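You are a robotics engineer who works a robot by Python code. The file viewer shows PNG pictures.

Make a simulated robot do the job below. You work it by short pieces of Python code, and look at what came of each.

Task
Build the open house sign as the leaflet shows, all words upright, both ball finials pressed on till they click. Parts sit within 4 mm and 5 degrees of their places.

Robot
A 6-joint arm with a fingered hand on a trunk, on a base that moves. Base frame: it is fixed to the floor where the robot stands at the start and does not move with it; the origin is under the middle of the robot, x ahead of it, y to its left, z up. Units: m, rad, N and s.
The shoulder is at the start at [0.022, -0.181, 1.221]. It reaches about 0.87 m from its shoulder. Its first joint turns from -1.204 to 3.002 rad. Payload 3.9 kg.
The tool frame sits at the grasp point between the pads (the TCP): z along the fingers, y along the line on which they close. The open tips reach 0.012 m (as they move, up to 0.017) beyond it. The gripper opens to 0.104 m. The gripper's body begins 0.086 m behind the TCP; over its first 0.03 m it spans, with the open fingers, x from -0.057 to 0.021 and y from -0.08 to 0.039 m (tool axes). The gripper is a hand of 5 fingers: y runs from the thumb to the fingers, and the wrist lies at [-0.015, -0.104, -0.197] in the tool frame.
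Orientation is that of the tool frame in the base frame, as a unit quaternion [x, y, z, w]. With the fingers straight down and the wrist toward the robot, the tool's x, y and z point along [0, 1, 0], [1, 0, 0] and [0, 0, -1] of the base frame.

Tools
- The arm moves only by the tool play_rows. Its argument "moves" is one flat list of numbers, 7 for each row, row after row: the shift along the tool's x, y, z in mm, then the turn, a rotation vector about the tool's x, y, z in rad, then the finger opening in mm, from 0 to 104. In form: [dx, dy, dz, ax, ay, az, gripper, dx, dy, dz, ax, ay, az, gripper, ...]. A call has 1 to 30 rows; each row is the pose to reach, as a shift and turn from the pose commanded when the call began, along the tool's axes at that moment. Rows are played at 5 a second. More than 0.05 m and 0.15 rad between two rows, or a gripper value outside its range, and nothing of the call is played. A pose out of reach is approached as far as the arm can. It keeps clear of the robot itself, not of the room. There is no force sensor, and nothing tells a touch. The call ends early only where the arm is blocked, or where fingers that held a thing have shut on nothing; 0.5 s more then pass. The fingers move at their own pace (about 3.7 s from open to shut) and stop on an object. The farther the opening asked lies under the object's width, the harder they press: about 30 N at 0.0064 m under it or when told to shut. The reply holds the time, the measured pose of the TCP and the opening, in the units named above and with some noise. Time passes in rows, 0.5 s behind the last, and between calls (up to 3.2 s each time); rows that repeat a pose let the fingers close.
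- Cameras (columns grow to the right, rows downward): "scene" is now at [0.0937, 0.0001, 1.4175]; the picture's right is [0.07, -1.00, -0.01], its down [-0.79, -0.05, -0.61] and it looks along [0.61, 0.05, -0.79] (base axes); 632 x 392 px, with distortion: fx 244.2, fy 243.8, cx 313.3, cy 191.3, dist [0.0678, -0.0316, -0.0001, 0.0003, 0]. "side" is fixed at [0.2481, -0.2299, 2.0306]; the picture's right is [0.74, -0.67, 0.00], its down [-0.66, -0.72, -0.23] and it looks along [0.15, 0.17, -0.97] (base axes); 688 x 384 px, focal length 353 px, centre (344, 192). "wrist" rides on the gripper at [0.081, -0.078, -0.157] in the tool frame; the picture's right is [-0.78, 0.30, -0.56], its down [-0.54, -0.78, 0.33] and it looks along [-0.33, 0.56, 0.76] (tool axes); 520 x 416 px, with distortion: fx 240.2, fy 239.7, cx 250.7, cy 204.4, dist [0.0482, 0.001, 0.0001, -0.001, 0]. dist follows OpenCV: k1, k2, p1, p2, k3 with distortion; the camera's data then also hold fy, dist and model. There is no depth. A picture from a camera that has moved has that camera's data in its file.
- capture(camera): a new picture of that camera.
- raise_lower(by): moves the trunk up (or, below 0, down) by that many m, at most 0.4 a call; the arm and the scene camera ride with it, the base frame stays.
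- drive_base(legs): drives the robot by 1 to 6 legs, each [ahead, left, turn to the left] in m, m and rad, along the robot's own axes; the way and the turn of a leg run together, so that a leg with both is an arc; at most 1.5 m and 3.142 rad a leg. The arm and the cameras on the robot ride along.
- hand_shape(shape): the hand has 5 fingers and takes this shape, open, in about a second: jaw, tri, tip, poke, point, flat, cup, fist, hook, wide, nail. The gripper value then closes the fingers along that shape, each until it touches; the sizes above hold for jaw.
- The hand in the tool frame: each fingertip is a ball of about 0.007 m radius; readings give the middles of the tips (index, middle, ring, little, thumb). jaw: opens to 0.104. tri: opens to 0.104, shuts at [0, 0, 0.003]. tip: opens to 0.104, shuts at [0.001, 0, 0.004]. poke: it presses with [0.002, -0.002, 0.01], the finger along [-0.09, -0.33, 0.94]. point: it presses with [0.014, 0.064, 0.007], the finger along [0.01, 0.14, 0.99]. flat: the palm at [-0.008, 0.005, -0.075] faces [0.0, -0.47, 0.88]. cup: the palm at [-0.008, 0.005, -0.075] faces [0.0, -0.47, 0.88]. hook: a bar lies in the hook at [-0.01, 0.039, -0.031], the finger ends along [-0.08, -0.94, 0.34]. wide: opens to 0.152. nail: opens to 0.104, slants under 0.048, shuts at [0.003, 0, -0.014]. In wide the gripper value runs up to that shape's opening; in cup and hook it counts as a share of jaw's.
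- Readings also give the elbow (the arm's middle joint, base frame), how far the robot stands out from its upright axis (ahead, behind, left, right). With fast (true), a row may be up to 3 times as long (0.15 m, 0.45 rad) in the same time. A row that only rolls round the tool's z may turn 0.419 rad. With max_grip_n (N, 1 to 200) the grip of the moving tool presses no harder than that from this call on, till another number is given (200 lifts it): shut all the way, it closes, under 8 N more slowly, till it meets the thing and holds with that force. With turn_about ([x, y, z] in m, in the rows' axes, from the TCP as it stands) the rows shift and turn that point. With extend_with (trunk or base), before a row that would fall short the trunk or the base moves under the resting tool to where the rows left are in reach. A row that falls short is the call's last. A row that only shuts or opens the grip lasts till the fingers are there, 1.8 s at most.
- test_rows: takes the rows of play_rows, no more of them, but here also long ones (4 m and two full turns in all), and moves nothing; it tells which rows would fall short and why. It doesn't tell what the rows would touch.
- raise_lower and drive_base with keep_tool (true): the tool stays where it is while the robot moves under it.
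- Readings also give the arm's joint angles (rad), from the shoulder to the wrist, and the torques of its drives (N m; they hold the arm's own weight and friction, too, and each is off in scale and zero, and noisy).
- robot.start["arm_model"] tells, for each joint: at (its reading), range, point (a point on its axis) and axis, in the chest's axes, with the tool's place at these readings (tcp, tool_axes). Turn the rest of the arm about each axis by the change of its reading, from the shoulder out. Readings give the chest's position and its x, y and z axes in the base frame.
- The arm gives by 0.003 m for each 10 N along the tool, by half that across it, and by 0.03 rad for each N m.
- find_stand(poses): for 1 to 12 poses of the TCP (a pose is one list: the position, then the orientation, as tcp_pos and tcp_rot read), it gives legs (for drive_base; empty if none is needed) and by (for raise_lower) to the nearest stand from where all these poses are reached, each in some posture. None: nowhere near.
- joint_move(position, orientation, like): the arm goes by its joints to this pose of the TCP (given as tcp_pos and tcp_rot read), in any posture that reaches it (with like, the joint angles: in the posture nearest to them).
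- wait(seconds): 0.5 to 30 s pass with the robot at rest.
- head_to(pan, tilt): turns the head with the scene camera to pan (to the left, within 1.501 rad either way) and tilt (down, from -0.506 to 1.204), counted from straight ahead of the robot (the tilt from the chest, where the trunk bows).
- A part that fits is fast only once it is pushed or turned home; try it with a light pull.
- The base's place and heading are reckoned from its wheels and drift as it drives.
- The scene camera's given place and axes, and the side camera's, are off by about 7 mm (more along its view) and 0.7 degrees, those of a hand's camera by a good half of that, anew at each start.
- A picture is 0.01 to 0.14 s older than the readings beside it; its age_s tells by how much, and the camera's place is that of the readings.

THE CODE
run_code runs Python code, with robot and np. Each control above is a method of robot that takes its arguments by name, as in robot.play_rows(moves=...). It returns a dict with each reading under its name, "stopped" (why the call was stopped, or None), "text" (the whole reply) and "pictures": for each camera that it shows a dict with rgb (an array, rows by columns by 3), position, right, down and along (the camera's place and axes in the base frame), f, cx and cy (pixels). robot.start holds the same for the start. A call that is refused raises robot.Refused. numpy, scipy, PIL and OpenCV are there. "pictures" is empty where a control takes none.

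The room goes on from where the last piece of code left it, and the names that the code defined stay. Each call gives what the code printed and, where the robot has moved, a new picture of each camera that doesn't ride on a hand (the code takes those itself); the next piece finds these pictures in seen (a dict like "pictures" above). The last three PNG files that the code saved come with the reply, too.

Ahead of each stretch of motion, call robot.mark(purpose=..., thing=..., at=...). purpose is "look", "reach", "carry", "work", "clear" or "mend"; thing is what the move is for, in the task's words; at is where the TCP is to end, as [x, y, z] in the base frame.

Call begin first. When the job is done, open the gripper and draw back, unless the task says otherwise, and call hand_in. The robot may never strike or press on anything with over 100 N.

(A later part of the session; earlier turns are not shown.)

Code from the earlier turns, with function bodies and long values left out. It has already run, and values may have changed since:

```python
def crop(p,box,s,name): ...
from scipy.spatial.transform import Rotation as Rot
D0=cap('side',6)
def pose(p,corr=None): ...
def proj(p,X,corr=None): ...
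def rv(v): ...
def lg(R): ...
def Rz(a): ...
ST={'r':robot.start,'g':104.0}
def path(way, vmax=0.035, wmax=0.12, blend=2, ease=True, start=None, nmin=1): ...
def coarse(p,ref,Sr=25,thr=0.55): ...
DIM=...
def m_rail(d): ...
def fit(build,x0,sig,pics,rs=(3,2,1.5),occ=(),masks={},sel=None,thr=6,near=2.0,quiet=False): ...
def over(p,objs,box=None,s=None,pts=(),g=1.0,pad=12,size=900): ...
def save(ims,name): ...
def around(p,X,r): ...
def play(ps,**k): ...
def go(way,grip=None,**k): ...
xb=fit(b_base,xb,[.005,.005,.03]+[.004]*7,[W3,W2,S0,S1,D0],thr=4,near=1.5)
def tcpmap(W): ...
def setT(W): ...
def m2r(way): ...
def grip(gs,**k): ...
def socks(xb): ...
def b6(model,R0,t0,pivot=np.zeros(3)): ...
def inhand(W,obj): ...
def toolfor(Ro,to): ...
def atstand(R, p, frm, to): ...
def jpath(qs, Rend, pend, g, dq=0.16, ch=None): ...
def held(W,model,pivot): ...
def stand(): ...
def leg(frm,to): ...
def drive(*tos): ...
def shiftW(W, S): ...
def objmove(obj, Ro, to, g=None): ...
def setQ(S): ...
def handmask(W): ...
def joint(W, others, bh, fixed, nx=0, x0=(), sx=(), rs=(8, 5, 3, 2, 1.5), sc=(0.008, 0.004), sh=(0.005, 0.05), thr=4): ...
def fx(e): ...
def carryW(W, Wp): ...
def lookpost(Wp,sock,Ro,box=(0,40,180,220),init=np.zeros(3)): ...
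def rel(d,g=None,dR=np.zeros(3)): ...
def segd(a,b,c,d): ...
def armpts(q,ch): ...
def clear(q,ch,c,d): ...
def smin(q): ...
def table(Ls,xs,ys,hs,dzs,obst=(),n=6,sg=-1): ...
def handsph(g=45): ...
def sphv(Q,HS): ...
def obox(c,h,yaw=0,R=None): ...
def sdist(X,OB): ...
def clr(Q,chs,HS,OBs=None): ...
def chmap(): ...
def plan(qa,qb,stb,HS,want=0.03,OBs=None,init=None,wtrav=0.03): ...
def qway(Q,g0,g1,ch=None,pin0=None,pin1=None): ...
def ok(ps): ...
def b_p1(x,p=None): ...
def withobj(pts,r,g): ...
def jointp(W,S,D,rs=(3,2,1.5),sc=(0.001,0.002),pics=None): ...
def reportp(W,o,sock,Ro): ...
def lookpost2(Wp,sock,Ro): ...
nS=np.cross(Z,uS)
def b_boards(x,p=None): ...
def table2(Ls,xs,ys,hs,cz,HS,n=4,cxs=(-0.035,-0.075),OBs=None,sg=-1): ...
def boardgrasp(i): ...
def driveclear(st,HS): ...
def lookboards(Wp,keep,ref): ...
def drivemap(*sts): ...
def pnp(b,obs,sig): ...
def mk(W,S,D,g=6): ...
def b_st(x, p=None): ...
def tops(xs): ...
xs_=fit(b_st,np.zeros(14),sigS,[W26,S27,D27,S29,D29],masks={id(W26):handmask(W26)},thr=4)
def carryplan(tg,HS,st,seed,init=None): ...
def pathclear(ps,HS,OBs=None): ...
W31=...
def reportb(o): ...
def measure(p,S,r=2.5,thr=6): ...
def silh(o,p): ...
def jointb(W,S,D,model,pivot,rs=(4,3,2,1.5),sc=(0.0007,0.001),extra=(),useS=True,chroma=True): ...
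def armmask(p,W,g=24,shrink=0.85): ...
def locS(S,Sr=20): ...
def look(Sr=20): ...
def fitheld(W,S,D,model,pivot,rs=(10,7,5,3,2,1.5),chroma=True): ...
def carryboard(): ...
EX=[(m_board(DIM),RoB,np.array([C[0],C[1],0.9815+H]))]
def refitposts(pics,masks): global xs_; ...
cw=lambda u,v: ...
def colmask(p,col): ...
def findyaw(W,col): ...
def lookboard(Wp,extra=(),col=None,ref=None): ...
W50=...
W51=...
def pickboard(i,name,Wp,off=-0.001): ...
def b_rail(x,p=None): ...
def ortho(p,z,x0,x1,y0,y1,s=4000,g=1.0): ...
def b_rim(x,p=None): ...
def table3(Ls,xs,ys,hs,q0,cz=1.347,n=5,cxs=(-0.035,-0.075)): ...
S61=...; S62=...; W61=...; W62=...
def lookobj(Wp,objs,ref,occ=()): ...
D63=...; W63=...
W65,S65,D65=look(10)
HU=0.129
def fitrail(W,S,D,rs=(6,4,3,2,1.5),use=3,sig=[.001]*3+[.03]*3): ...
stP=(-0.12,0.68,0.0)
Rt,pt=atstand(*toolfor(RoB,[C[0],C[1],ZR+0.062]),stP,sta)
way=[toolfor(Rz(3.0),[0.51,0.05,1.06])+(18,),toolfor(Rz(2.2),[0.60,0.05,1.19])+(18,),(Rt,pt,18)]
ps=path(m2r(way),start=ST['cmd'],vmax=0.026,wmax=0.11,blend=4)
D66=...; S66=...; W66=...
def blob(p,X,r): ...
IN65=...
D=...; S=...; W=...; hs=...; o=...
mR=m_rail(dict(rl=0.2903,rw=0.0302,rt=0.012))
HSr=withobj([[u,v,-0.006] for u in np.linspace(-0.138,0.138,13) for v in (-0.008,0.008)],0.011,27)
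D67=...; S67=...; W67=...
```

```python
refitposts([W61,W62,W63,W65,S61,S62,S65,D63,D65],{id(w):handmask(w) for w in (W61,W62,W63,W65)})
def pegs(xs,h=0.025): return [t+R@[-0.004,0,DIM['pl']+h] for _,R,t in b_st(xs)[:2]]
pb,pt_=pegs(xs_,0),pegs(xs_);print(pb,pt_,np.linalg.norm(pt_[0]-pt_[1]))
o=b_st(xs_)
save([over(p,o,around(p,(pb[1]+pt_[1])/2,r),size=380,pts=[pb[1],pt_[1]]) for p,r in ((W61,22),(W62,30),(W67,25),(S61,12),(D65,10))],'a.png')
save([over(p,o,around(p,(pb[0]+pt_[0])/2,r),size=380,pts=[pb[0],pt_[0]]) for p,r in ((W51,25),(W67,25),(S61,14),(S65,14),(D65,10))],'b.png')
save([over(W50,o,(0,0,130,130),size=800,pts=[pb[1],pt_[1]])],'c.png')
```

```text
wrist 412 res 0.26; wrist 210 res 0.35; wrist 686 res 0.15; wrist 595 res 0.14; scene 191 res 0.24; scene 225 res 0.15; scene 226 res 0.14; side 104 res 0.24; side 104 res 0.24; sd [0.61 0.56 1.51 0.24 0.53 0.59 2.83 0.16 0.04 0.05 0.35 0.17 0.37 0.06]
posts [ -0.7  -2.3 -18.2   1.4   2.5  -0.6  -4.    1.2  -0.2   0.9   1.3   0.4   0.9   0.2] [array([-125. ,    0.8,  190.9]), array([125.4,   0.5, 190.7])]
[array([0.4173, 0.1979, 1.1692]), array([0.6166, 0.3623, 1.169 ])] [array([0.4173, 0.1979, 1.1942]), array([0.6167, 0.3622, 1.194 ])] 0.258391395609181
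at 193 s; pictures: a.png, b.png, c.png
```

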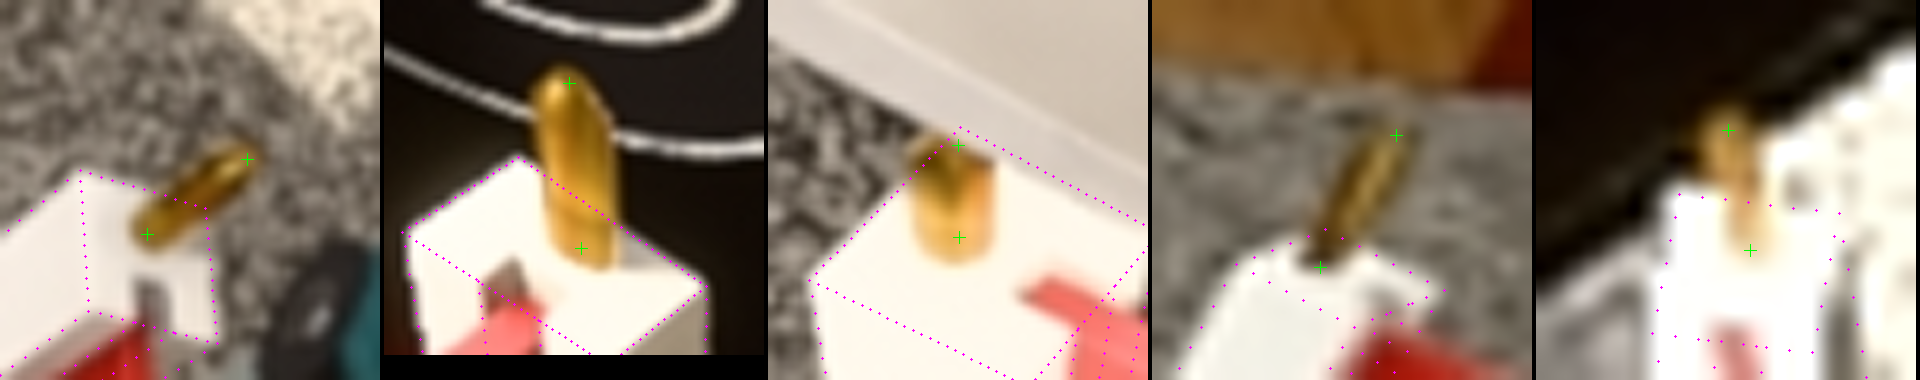

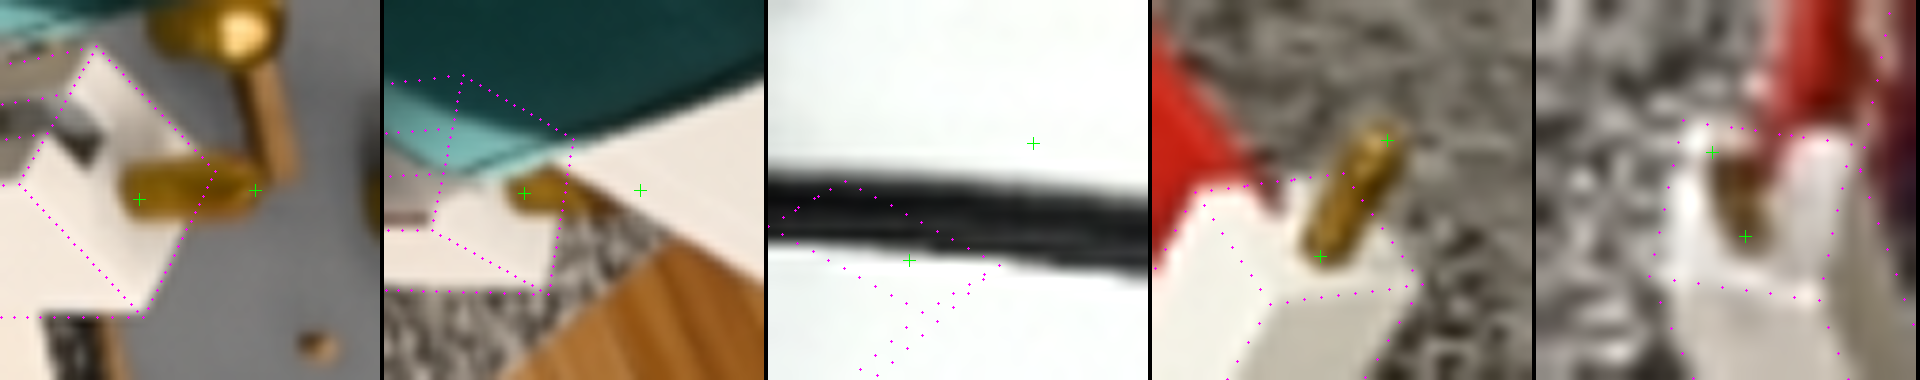

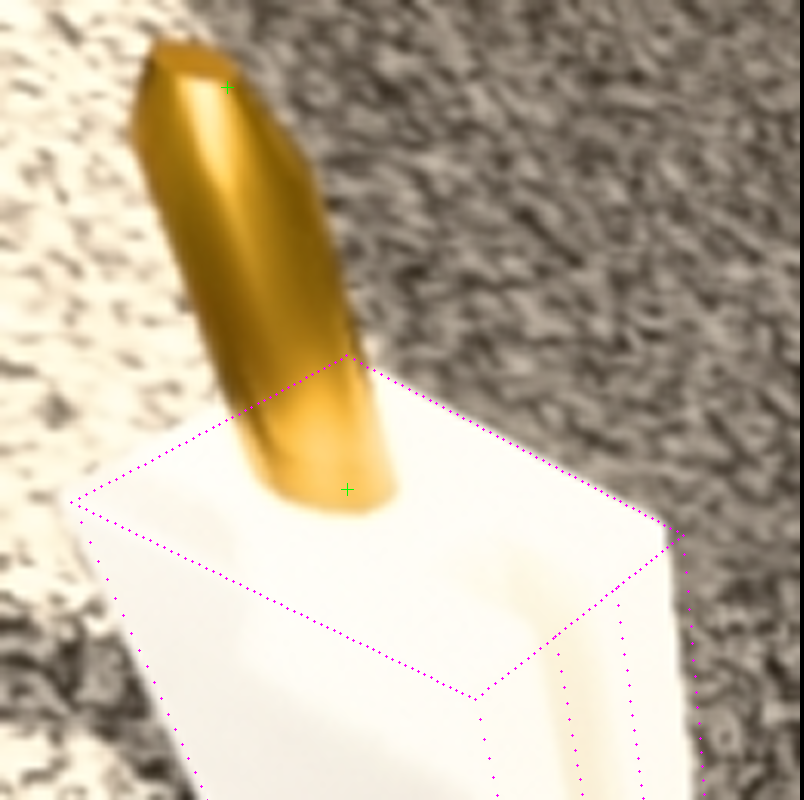

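```python
def reportr(o):
    Rb=Rz(xb[2]);_,R,t=o[0];tp=[q[2]+q[1]@[-0.004,0,DIM['pl']+0.026] for q in o[1:3]];mid=(tp[0]+tp[1])/2
    for k,s in enumerate((-1,1)): print('near' if k==0 else 'far ',(Rb.T@(t+R@[s*HU,0,-0.012]-tp[k])*1000).round(2),end='  ')
    print('tilt mrad',(lg(Rb.T@R)*1000).round(1));d=tp[1]-tp[0];return Rz(np.arctan2(d[1],d[0])),mid
def jointr(W,S,D):
    jointb(W,S,D,mR,[0,0,-0.004],extra=EX,rs=(5,4,3),sc=(0.0002,0.0003),chroma=False)
    o=jointb(W,S,D,mR,[0,0,-0.004],extra=EX,rs=(3,2,1.5),sc=(0.0004,0.0006),chroma=False);Rg_,mid=reportr(o);print('IN',ST['in'][0][:,0],ST['in'][0][:,1],ST['in'][1])
    hs=[o[0][2]+o[0][1]@[s*HU,0,0] for s in (-1,1)]
    save([over(W,o,(20,100,390,360),s=2.7,pts=hs),over(S,o,around(S,mid,65),size=500,pts=hs),over(D,o,(260,0,320,125),s=5,pts=hs)],'a.png')
    save([over(W,[],around(W,hs[1]-[0,0,0.015],55),size=500),over(W,[],around(W,hs[0]-[0,0,0.015],45),size=500),over(S,[],around(S,hs[1]-[0,0,0.01],16),size=300),over(S,[],around(S,hs[0]-[0,0,0.01],16),size=300),over(D,[],around(D,hs[0],12),size=300)],'b.png')
    return o[0],Rg_,mid
def lookrail(Wp):
    W,S,D=look(10);carryW(W,Wp);coarse(W,W31,10);return (W,S,D)+jointr(W,S,D)
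ob,Rs_,mid=jointr(W67,S67,D67)
assert np.linalg.norm(ST['in'][1])<0.004
Rroll=rv([0.015,0,0])
ps=path([objmove(ob,Rs_@Rroll,mid+[0,0,0.012+0.018]),objmove(ob,Rs_@Rroll,mid+[0,0,0.012+0.004])],start=ST['cmd'],vmax=0.009,wmax=0.03)
if ok(ps):
    play(ps);W68,S68,D68,ob,Rs_,mid=lookrail(W67)
```

```text
[  0.5  -0.   -0.9 -11.1 -10.5  -0.5   0.   -0.4  -0.1   2.5   1.8   0.1  -1.6   3.6  -3.6   0.4  -3.8   1.8   2.9   0.1   1.1   0. ]
[-0.3  0.   0.5  4.2  3.9  0.5 -0.3  0.3 -0.2 -1.7 -1.5  0.8  1.5  1.9 -1.6  1.1 -1.6  0.8  1.4 -0.1  0.3  0.1]
near [-2.33  3.64 37.23]  far  [-2.74  3.94 47.42]  tilt mrad [ 39.8 -38.7   2.8]
IN [0.9998 0.0021 0.0207] [ 0.0031 -0.9988 -0.0483] [-0.0002  0.0009 -0.0009]
6 every row is in reach
t 195.5 stop None tcp [0.5136, 0.208, 1.2094] w 0.0271 q [1.166, 0.182, 0.0, 0.911, -0.339, -1.55, 0.637] tq [21.79, 2.05, 1.11, 6.33, -1.22, 0.72, -0.01] base [-0.0902, 0.6621, -0.093]
  off mm [ 0.6 -2.  -1.7] mrad [4. 4. 4.]
scene 181 [-0.0002 -0.      0.0001 -0.0002 -0.0003  0.    ] 0.03829821770806063
scene 188 [ 0.      0.     -0.0001  0.0001  0.      0.0001] 0.03515774599469523
wrist 113 [-0.001  -0.0004  0.004  -0.0009 -0.0002  0.002 ] 0.03294092328928855
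[  0.1   0.   -0.1 -15.   16.   -2.8  -0.3   0.   -1.1   1.5   0.5  -0.1  -3.    8.3  -3.5  -1.6  -6.4   3.    5.2   0.8   2.9   0.1]
[-0.2  0.1  0.5  4.9  6.3 -0.7 -0.3  0.5  0.3 -2.8 -1.9  0.4  1.1  3.8 -0.3 -0.5 -1.3  0.8  1.4  0.   0.5  0.2]
near [-1.51 -3.2   4.19]  far  [-0.92 -2.57 -0.84]  tilt mrad [23.7 20.3  1.5]
IN [0.999  0.0048 0.0444] [ 0.0072 -0.9985 -0.0548] [-0.0001  0.0007 -0.0013]
at 196 s; pictures: scene, side, a.png, b.png
```

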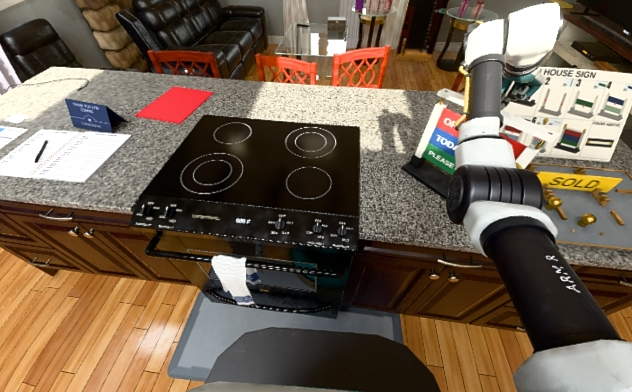

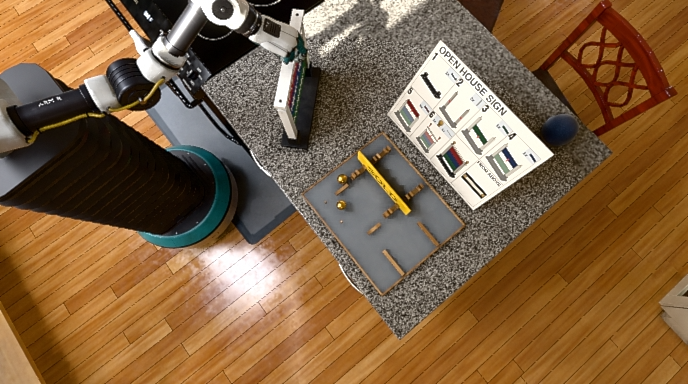

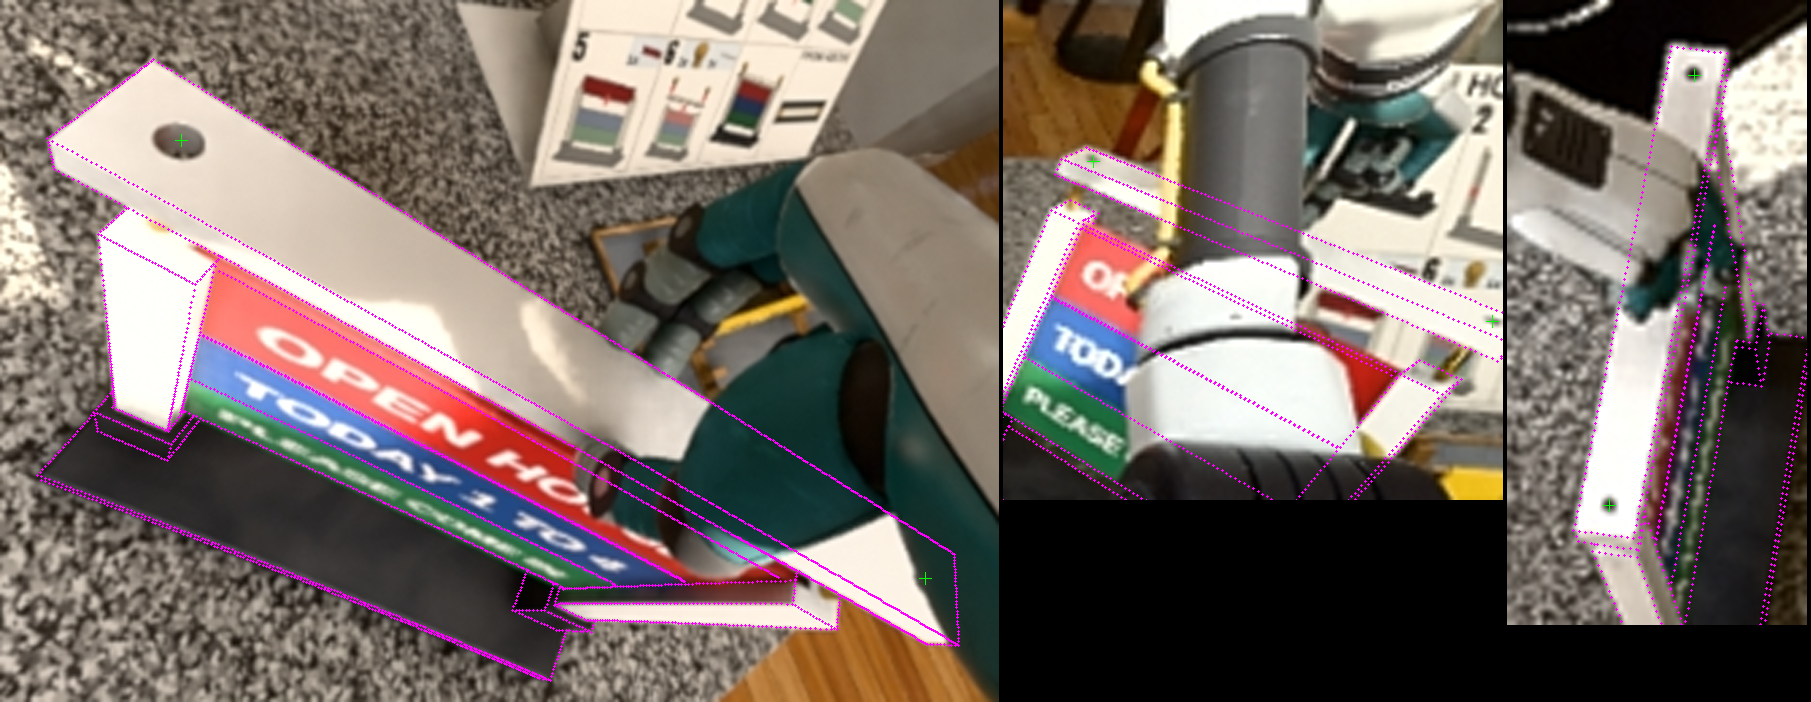

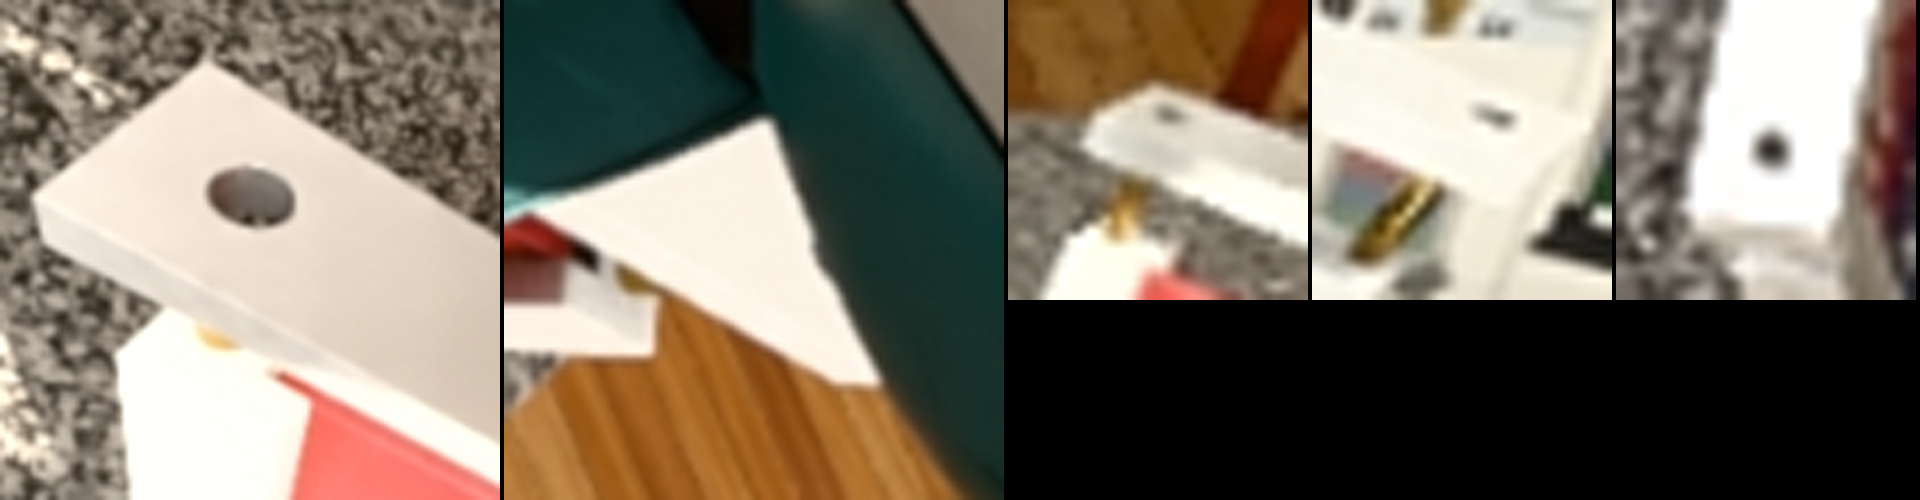

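```python
go([objmove(ob,Rs_@rv([0.02,0.005,0]),mid+[0,0,0.012+0.001]-0.0004*nS)],nmin=3)
W69,S69,D69,ob,Rs_,mid=lookrail(W68)
```

```text
t 196.4 stop None tcp [0.5141, 0.2086, 1.2074] w 0.0271 q [1.15, 0.178, 0.0, 0.941, -0.342, -1.557, 0.648] tq [22.32, 1.07, 1.03, 6.23, -1.24, 0.69, -0.02] base [-0.0902, 0.6621, -0.093]
  off mm [ 1.8 -4.3 -3. ] mrad [-4.  7. -4.]
scene 180 [ 0.      0.0001  0.0001 -0.0002 -0.0001  0.0002] 0.0380644727779611
scene 188 [-0.0001 -0.     -0.      0.0001  0.      0.0001] 0.03733921589065403
wrist 113 [ 0.0002 -0.0005 -0.0024 -0.002   0.0018 -0.001 ] 0.02901640298856023
[  0.1  -0.2  -0.4  -0.8  -4.1   2.1  -0.5   0.2  -3.1   3.4   2.4   0.2 -12.5  18.6 -15.9  -4.4 -11.8   5.3  10.1   1.6   3.    0.1]
[-0.7  0.2  1.7 29.  30.6 -2.8 -0.4 -0.2  0.7  1.   1.5  0.4 -7.  -1.  -3.   2.4 -2.1  1.   2.8  0.6 -0.2 -0. ]
near [-1.    0.63  2.09]  far  [-2.24  0.49 -1.96]  tilt mrad [62.2 16.2 -6.7]
IN [0.9989 0.0049 0.047 ] [ 0.0093 -0.9956 -0.0932] [-0.0005  0.0005 -0.0026]
at 196 s; pictures: scene, side, a.png, b.png
```

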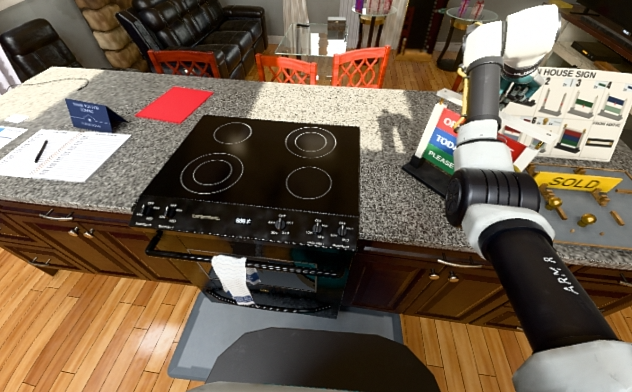

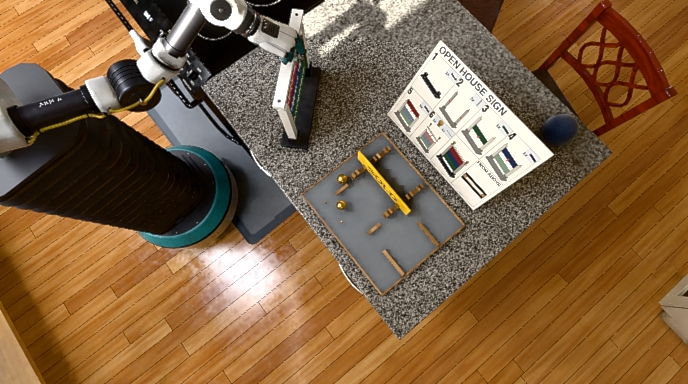

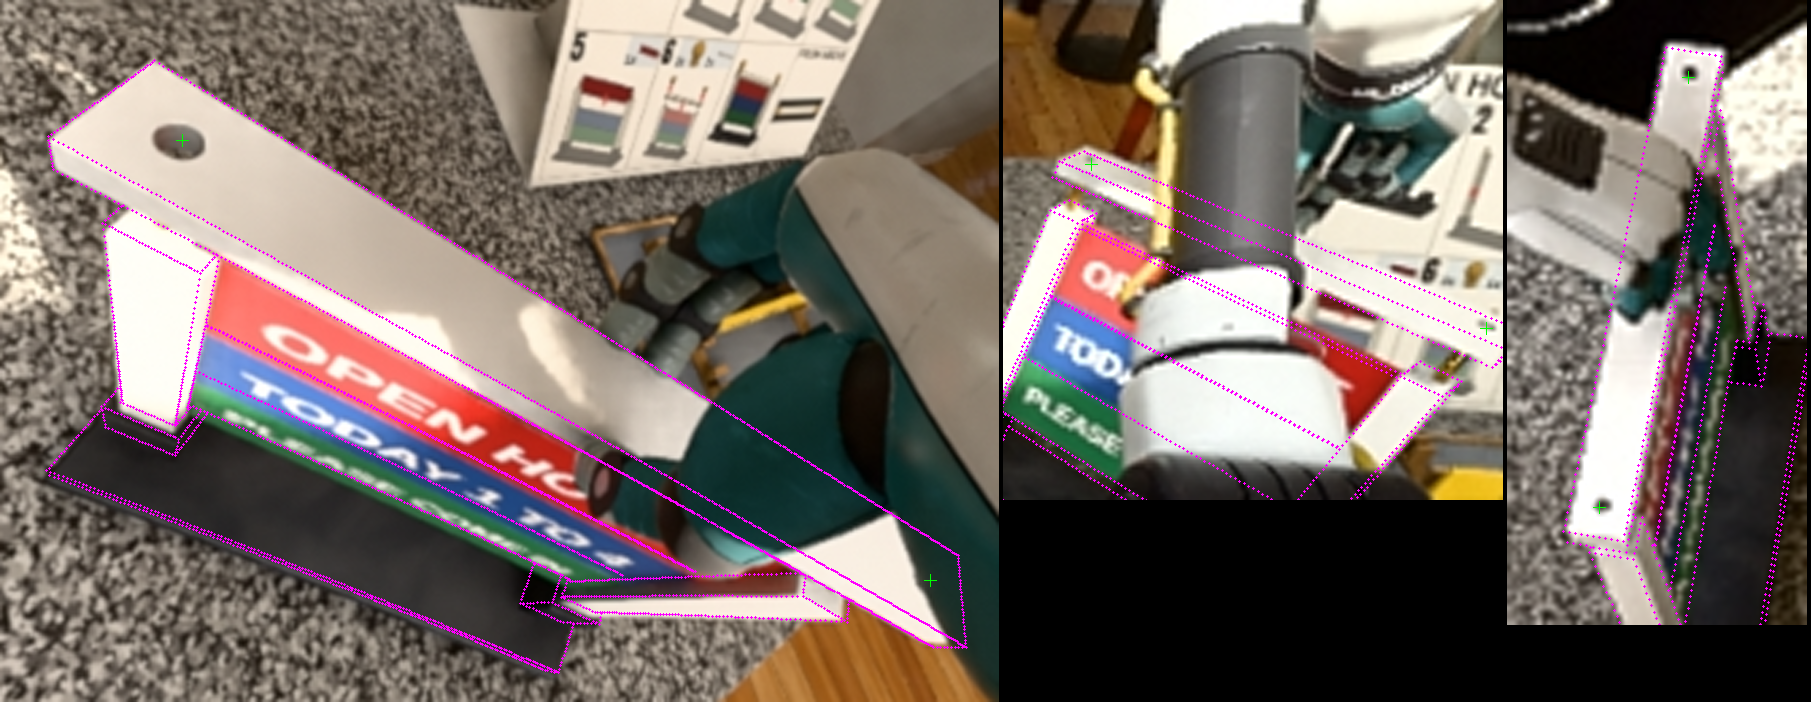

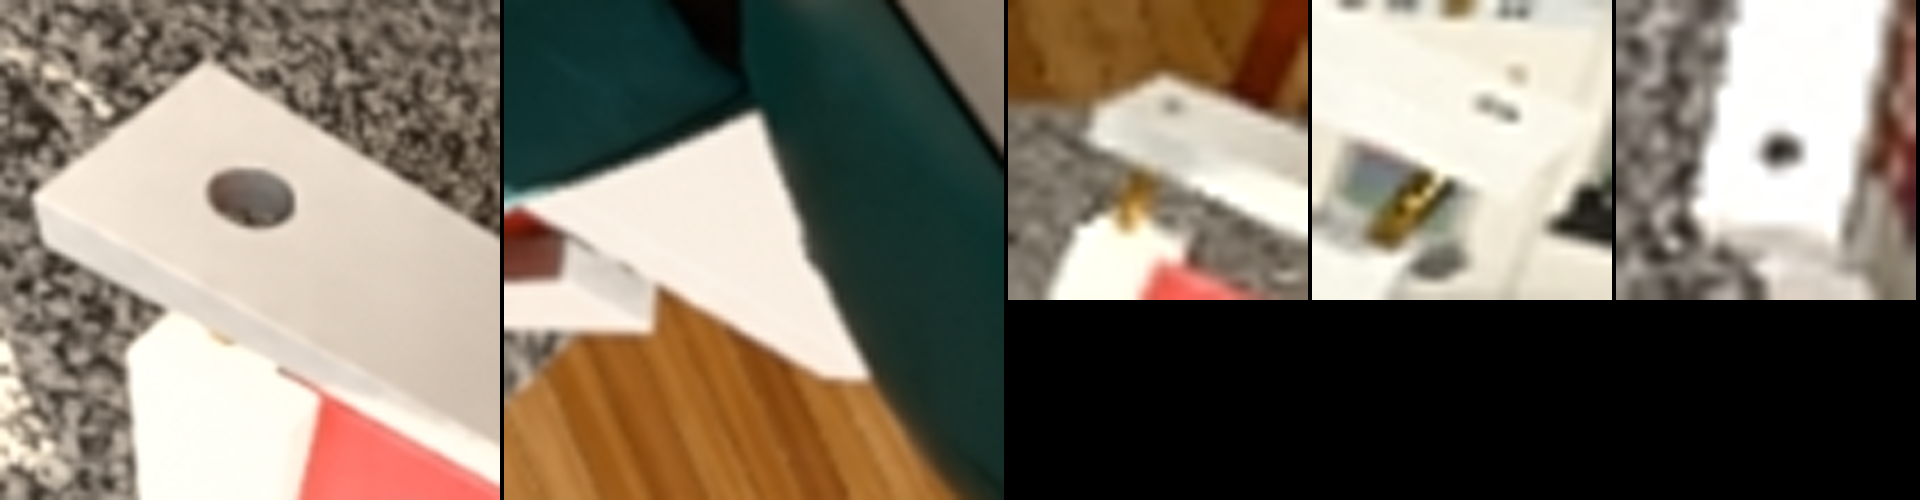

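```python
def railpose(W,S,D,Wp=None,far=True):
    coarse(W,W31,8);coarse(W,W31,5)
    # hand camera against the standing sign
    fx=b_st(xs_)+EX;Rw,tw=pose(W);bh=held(W,mR,[0,0,-0.004]);o=bh(np.zeros(6))
    def b(x,p=None):
        Q=rv(x[3:6]);return [(m,Q.T@R,Q.T@(t-tw-x[:3])+tw) for m,R,t in fx]
    big=[(m_rail(dict(rl=0.296,rw=0.036,rt=0.016)),o[0][1],o[0][2]+[0,0,0.001])]
    x=fit(b,np.zeros(6),[.0005]*3+[.001]*3,[W],rs=(2.5,2,1.5),masks={id(W):handmask(W)},occ=big);print('cam vs sign',(x*1000).round(2))
    hs=[o[0][2]+o[0][1]@[s*HU,0,0] for s in (-1,1)]
    obs=[(W,(HU,0,0),blob(W,hs[1],14)),(D,(HU,0,0),blob(D,hs[1],3.6)),(D,(-HU,0,0),blob(D,hs[0],3.6))]
    x=pnp(bh,obs,[.0007]*3+[.01,.03,.03]);o=bh(x);inhand(W,o[0]);hs=[o[0][2]+o[0][1]@[s*HU,0,0] for s in (-1,1)]
    Rg_,mid=reportr(o+fx);print('IN',ST['in'][0][:,0],ST['in'][0][:,1],ST['in'][1],'tcp',tcpmap(W)[1]);pts=hs+pegs(xs_,0)
    save([over(W,o+fx,(20,100,390,360),s=2.7,pts=pts),over(D,o+fx,(260,0,320,125),s=5.6,pts=pts)],'a.png')
    save([over(W,[],around(W,hs[1]-[0,0,0.015],55),size=500),over(S,o+fx,around(S,hs[1]-[0,0,0.015],16),size=450,pts=pts),over(S,o+fx,around(S,hs[0]-[0,0,0.015],16),size=450,pts=pts),over(D,[],around(D,hs[0],12),size=300)],'b.png')
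    return o[0],Rg_,mid
xa=np.array([0.999,0.0048,0.045]);xa/=np.linalg.norm(xa);za=np.cross(xa,[0,-1,-0.04]);za/=np.linalg.norm(za);ST['in']=(np.c_[xa,np.cross(za,xa),za],np.array([0,0.001,-0.0007]))
ob,Rs_,mid=railpose(W68,S68,D68);ob,Rs_,mid=railpose(W69,S69,D69)
```

```text
wrist 110 [ 0.0005  0.      0.0005 -0.0012  0.0003 -0.0005] 0.02531094114873156
wrist 113 [ 0.      0.0001 -0.      0.      0.0002 -0.    ] 0.02430498286812366
wrist 293 res 0.25; sd [0.23 0.17 0.21 0.57 0.6  0.5 ]
cam vs sign [-0.94  0.59 -0.08 -2.36 -2.71 -0.19]
[-0.      0.0003  0.     -0.     -0.0021  0.0028] [ 0.2  0.2  0.4 -0.5  0.4 -0.1]
near [-0.11 -4.14  4.15]  far  [-0.56 -2.54 -0.9 ]  tilt mrad [ 8.  20.3  4.1]
IN [0.9991 0.0021 0.0433] [ 0.0037 -0.9993 -0.0384] [ 0.0002  0.0008 -0.0007] tcp [0.5185 0.2778 1.208 ]
wrist 111 [ 0.0009 -0.      0.0024  0.0044  0.0032  0.0023] 0.030245711680407794
wrist 113 [-0.0001  0.0002 -0.0001  0.0003  0.0004 -0.    ] 0.022623435495027877
wrist 267 res 0.25; sd [0.26 0.18 0.29 0.61 0.65 0.53]
cam vs sign [-0.7   0.18  0.48 -1.07 -2.39 -0.47]
[-0.0001  0.0001  0.     -0.0001 -0.0005 -0.    ] [ 0.   0.1  0.3 -0.2  0.2 -0.1]
near [ 0.17 -0.3   2.46]  far  [-0.25 -0.79 -0.58]  tilt mrad [ 0.3 12.5 -3.9]
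IN [0.9991 0.0021 0.0429] [ 0.0038 -0.9993 -0.038 ] [ 0.0001  0.0007 -0.0007] tcp [0.5169 0.2801 1.2073]
at 196 s; pictures: a.png, b.png
```

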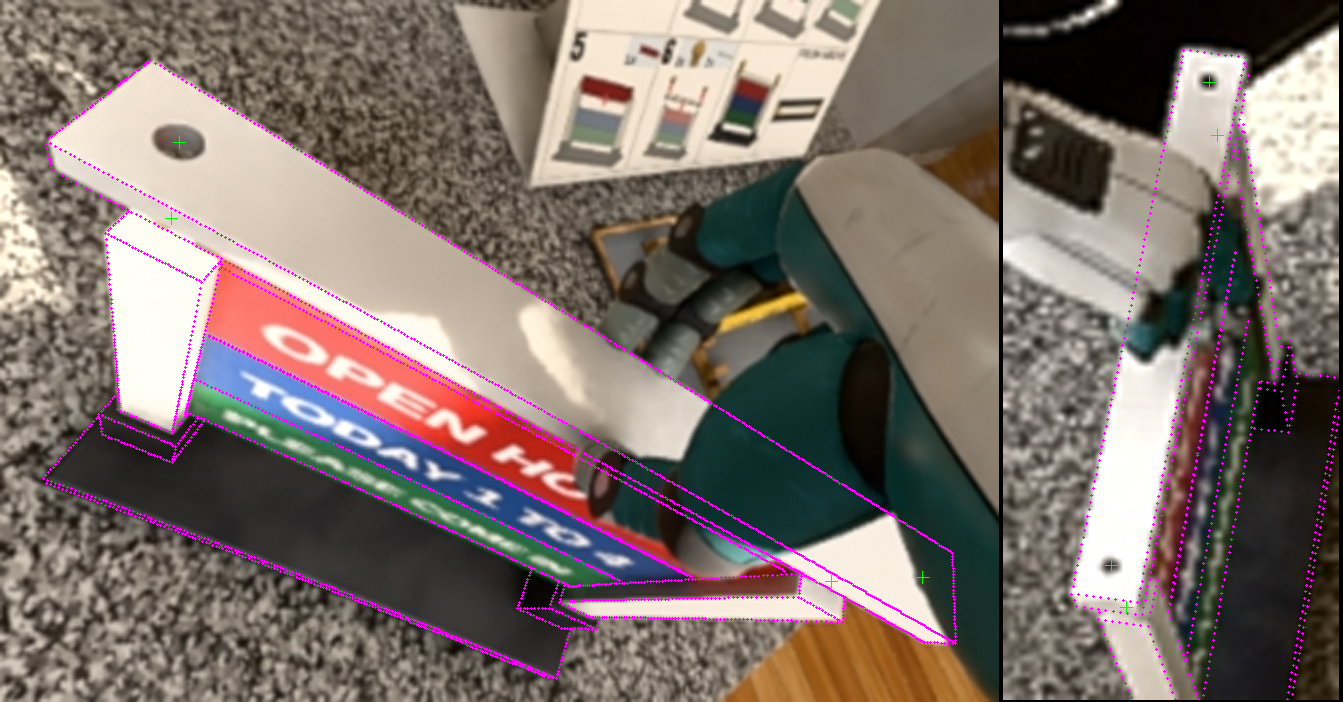

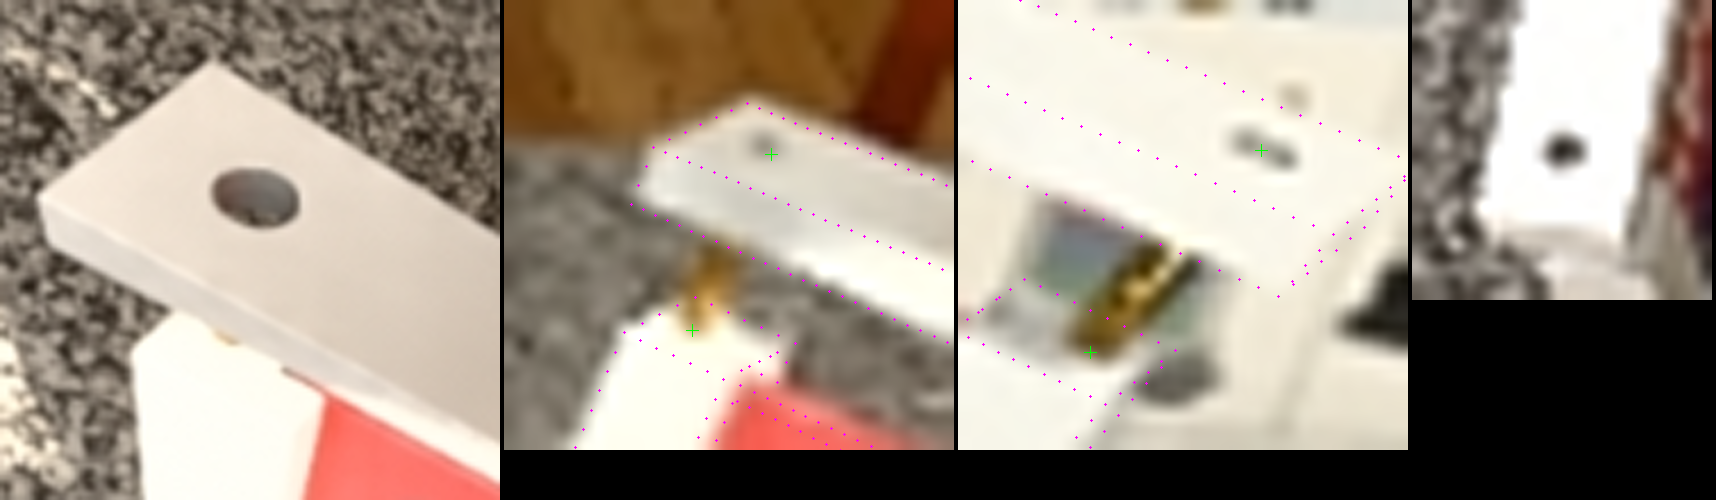

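```python
def lookrail(Wp):
    W,S,D=look(10);carryW(W,Wp);return (W,S,D)+railpose(W,S,D)
go([rel([0,0,-0.010])],vmax=0.003,blend=0)
W70,S70,D70,ob,Rs_,mid=lookrail(W69)
```

```text
t 197.6 stop None tcp [0.5137, 0.2112, 1.1972] w 0.0271 q [1.129, 0.178, 0.0, 0.949, -0.34, -1.548, 0.654] tq [21.5, 2.22, 0.94, 6.74, -1.15, 0.75, -0.04] base [-0.0902, 0.6621, -0.093]
  off mm [ 1.4 -1.7 -3.2] mrad [-2.  8. -4.]
scene 178 [-0.     -0.0001 -0.0002  0.0001 -0.0003  0.    ] 0.04037482586413432
scene 188 [ 0.0001  0.     -0.     -0.      0.0001  0.0001] 0.03512327900014611
wrist 111 [ 0.0012  0.0008  0.0025  0.0004 -0.0005 -0.0009] 0.026145206747273164
wrist 112 [ 0.      0.0001 -0.      0.0001  0.0002 -0.0001] 0.02570918969045266
wrist 257 res 0.26; sd [0.25 0.18 0.38 0.63 0.65 0.55]
cam vs sign [-0.62  0.23  0.64 -1.36 -1.98 -0.39]
[-0.0001  0.      0.     -0.0002  0.0011  0.0009] [-0.1 -0.1  0.1  0.3  0.1  0.2]
near [ 0.62  0.43 -6.91]  far  [  0.21   0.19 -10.26]  tilt mrad [ 1.6 13.7 -2.9]
IN [0.999  0.0011 0.0438] [ 0.0028 -0.9993 -0.0386] [ 0.0001  0.0006 -0.0008] tcp [0.5168 0.281  1.1977]
at 198 s; pictures: scene, side, a.png, b.png
```

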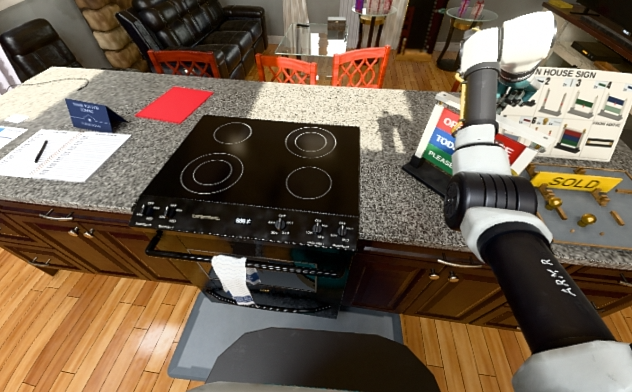

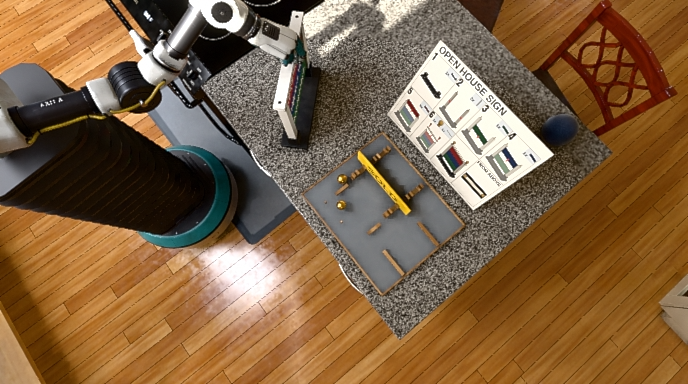

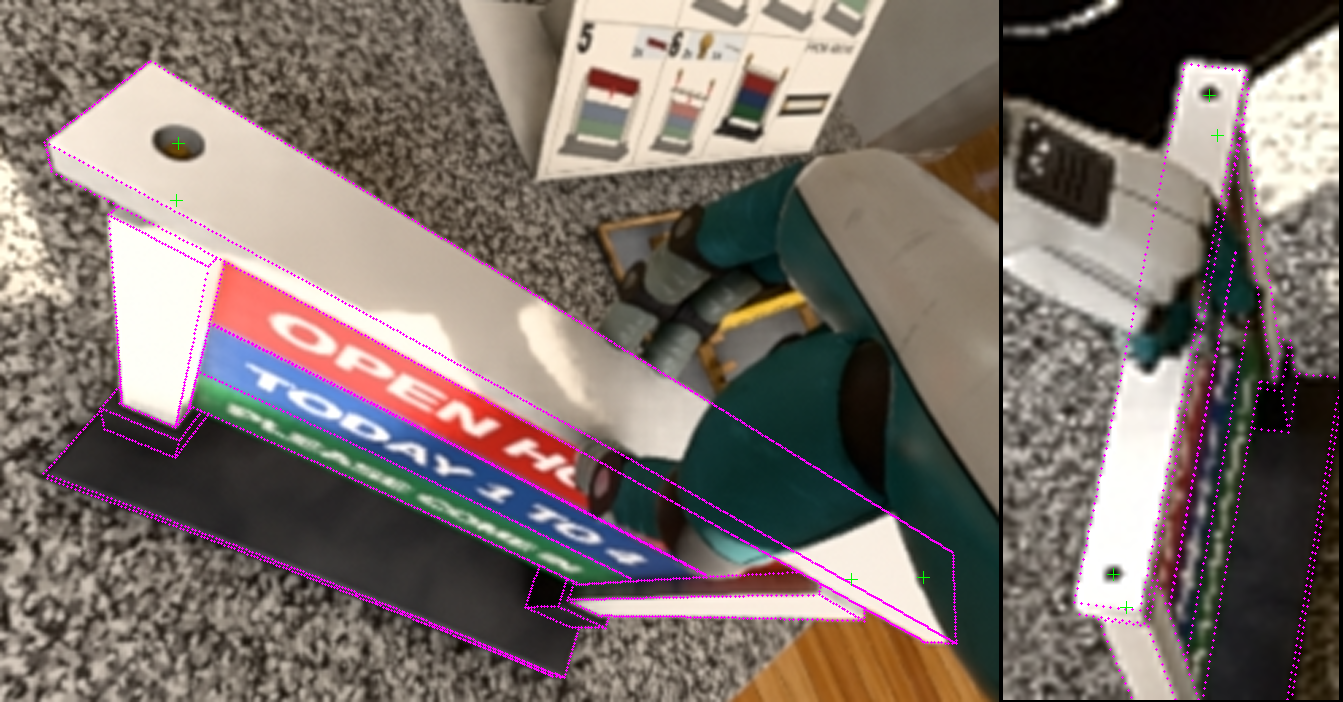

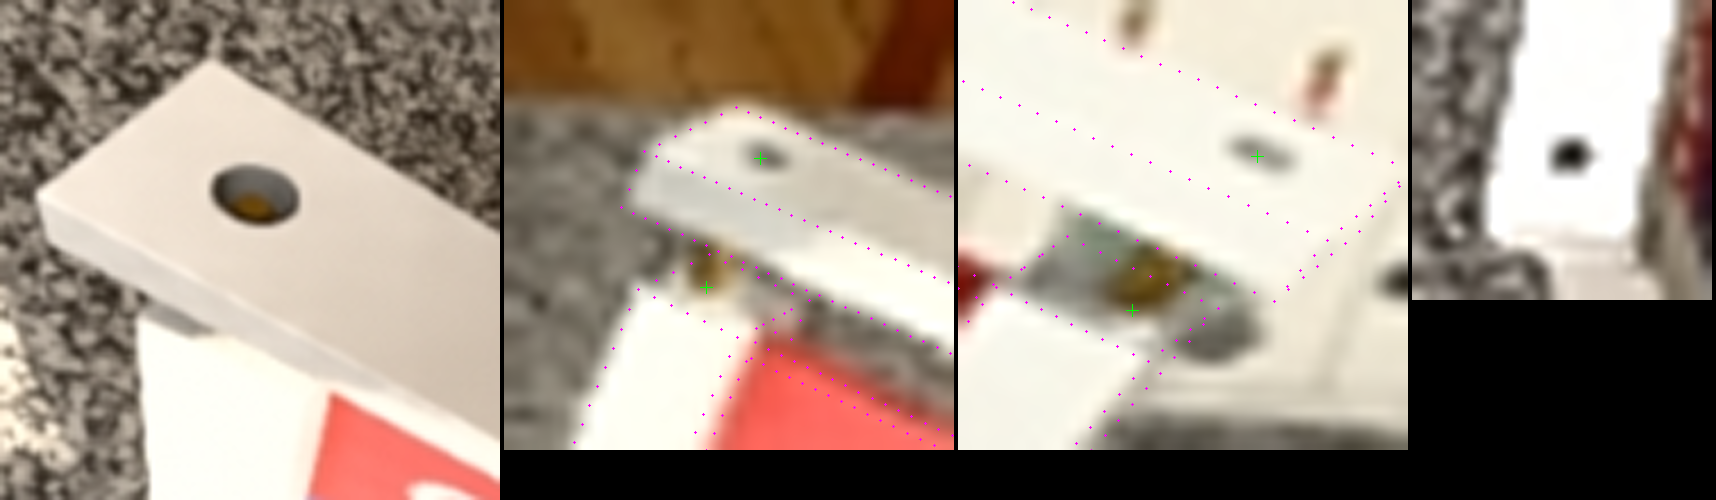

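```python
go([rel([0,0,-0.018],dR=-0.012*nS)],vmax=0.0045,blend=0)
W71,S71,D71,ob,Rs_,mid=lookrail(W70)
```

```text
t 199.7 stop None tcp [0.5144, 0.2101, 1.1787] w 0.0261 q [1.087, 0.182, 0.0, 0.969, -0.325, -1.522, 0.672] tq [20.19, 1.08, 1.02, 5.32, -0.94, 0.52, -0.07] base [-0.0902, 0.6621, -0.093]
  off mm [ 2.1 -2.8 -3.7] mrad [-4.  6. -3.]
scene 178 [ 0.0001  0.      0.0002 -0.0001 -0.0003  0.0002] 0.038155624336681626
scene 186 [ 0.      0.     -0.0001  0.      0.0001 -0.0001] 0.036388562350921916
wrist 111 [-0.0005 -0.0015 -0.0023 -0.0006 -0.0023 -0.0008] 0.03650009805392074
wrist 112 [-0.      0.0001 -0.0001  0.0002  0.0002 -0.    ] 0.029678076850586876
wrist 270 res 0.25; sd [0.25 0.19 0.37 0.64 0.67 0.57]
cam vs sign [-0.69 -0.19  0.73 -0.72 -2.25 -0.57]
[ 0.0004  0.0003  0.0003  0.0021 -0.0218  0.0022] [ 0.   0.2  0.4  0.4 -0.2  0.9]
near [  1.3   -0.34 -28.81]  far  [  0.86   0.12 -23.98]  tilt mrad [-10.9 -18.   -0.3]
IN [ 0.9997 -0.0005  0.0257] [ 0.0002 -0.9997 -0.0264] [ 0.0006  0.0006 -0.0011] tcp [0.5168 0.2807 1.1796]
at 200 s; pictures: scene, side, a.png, b.png
```

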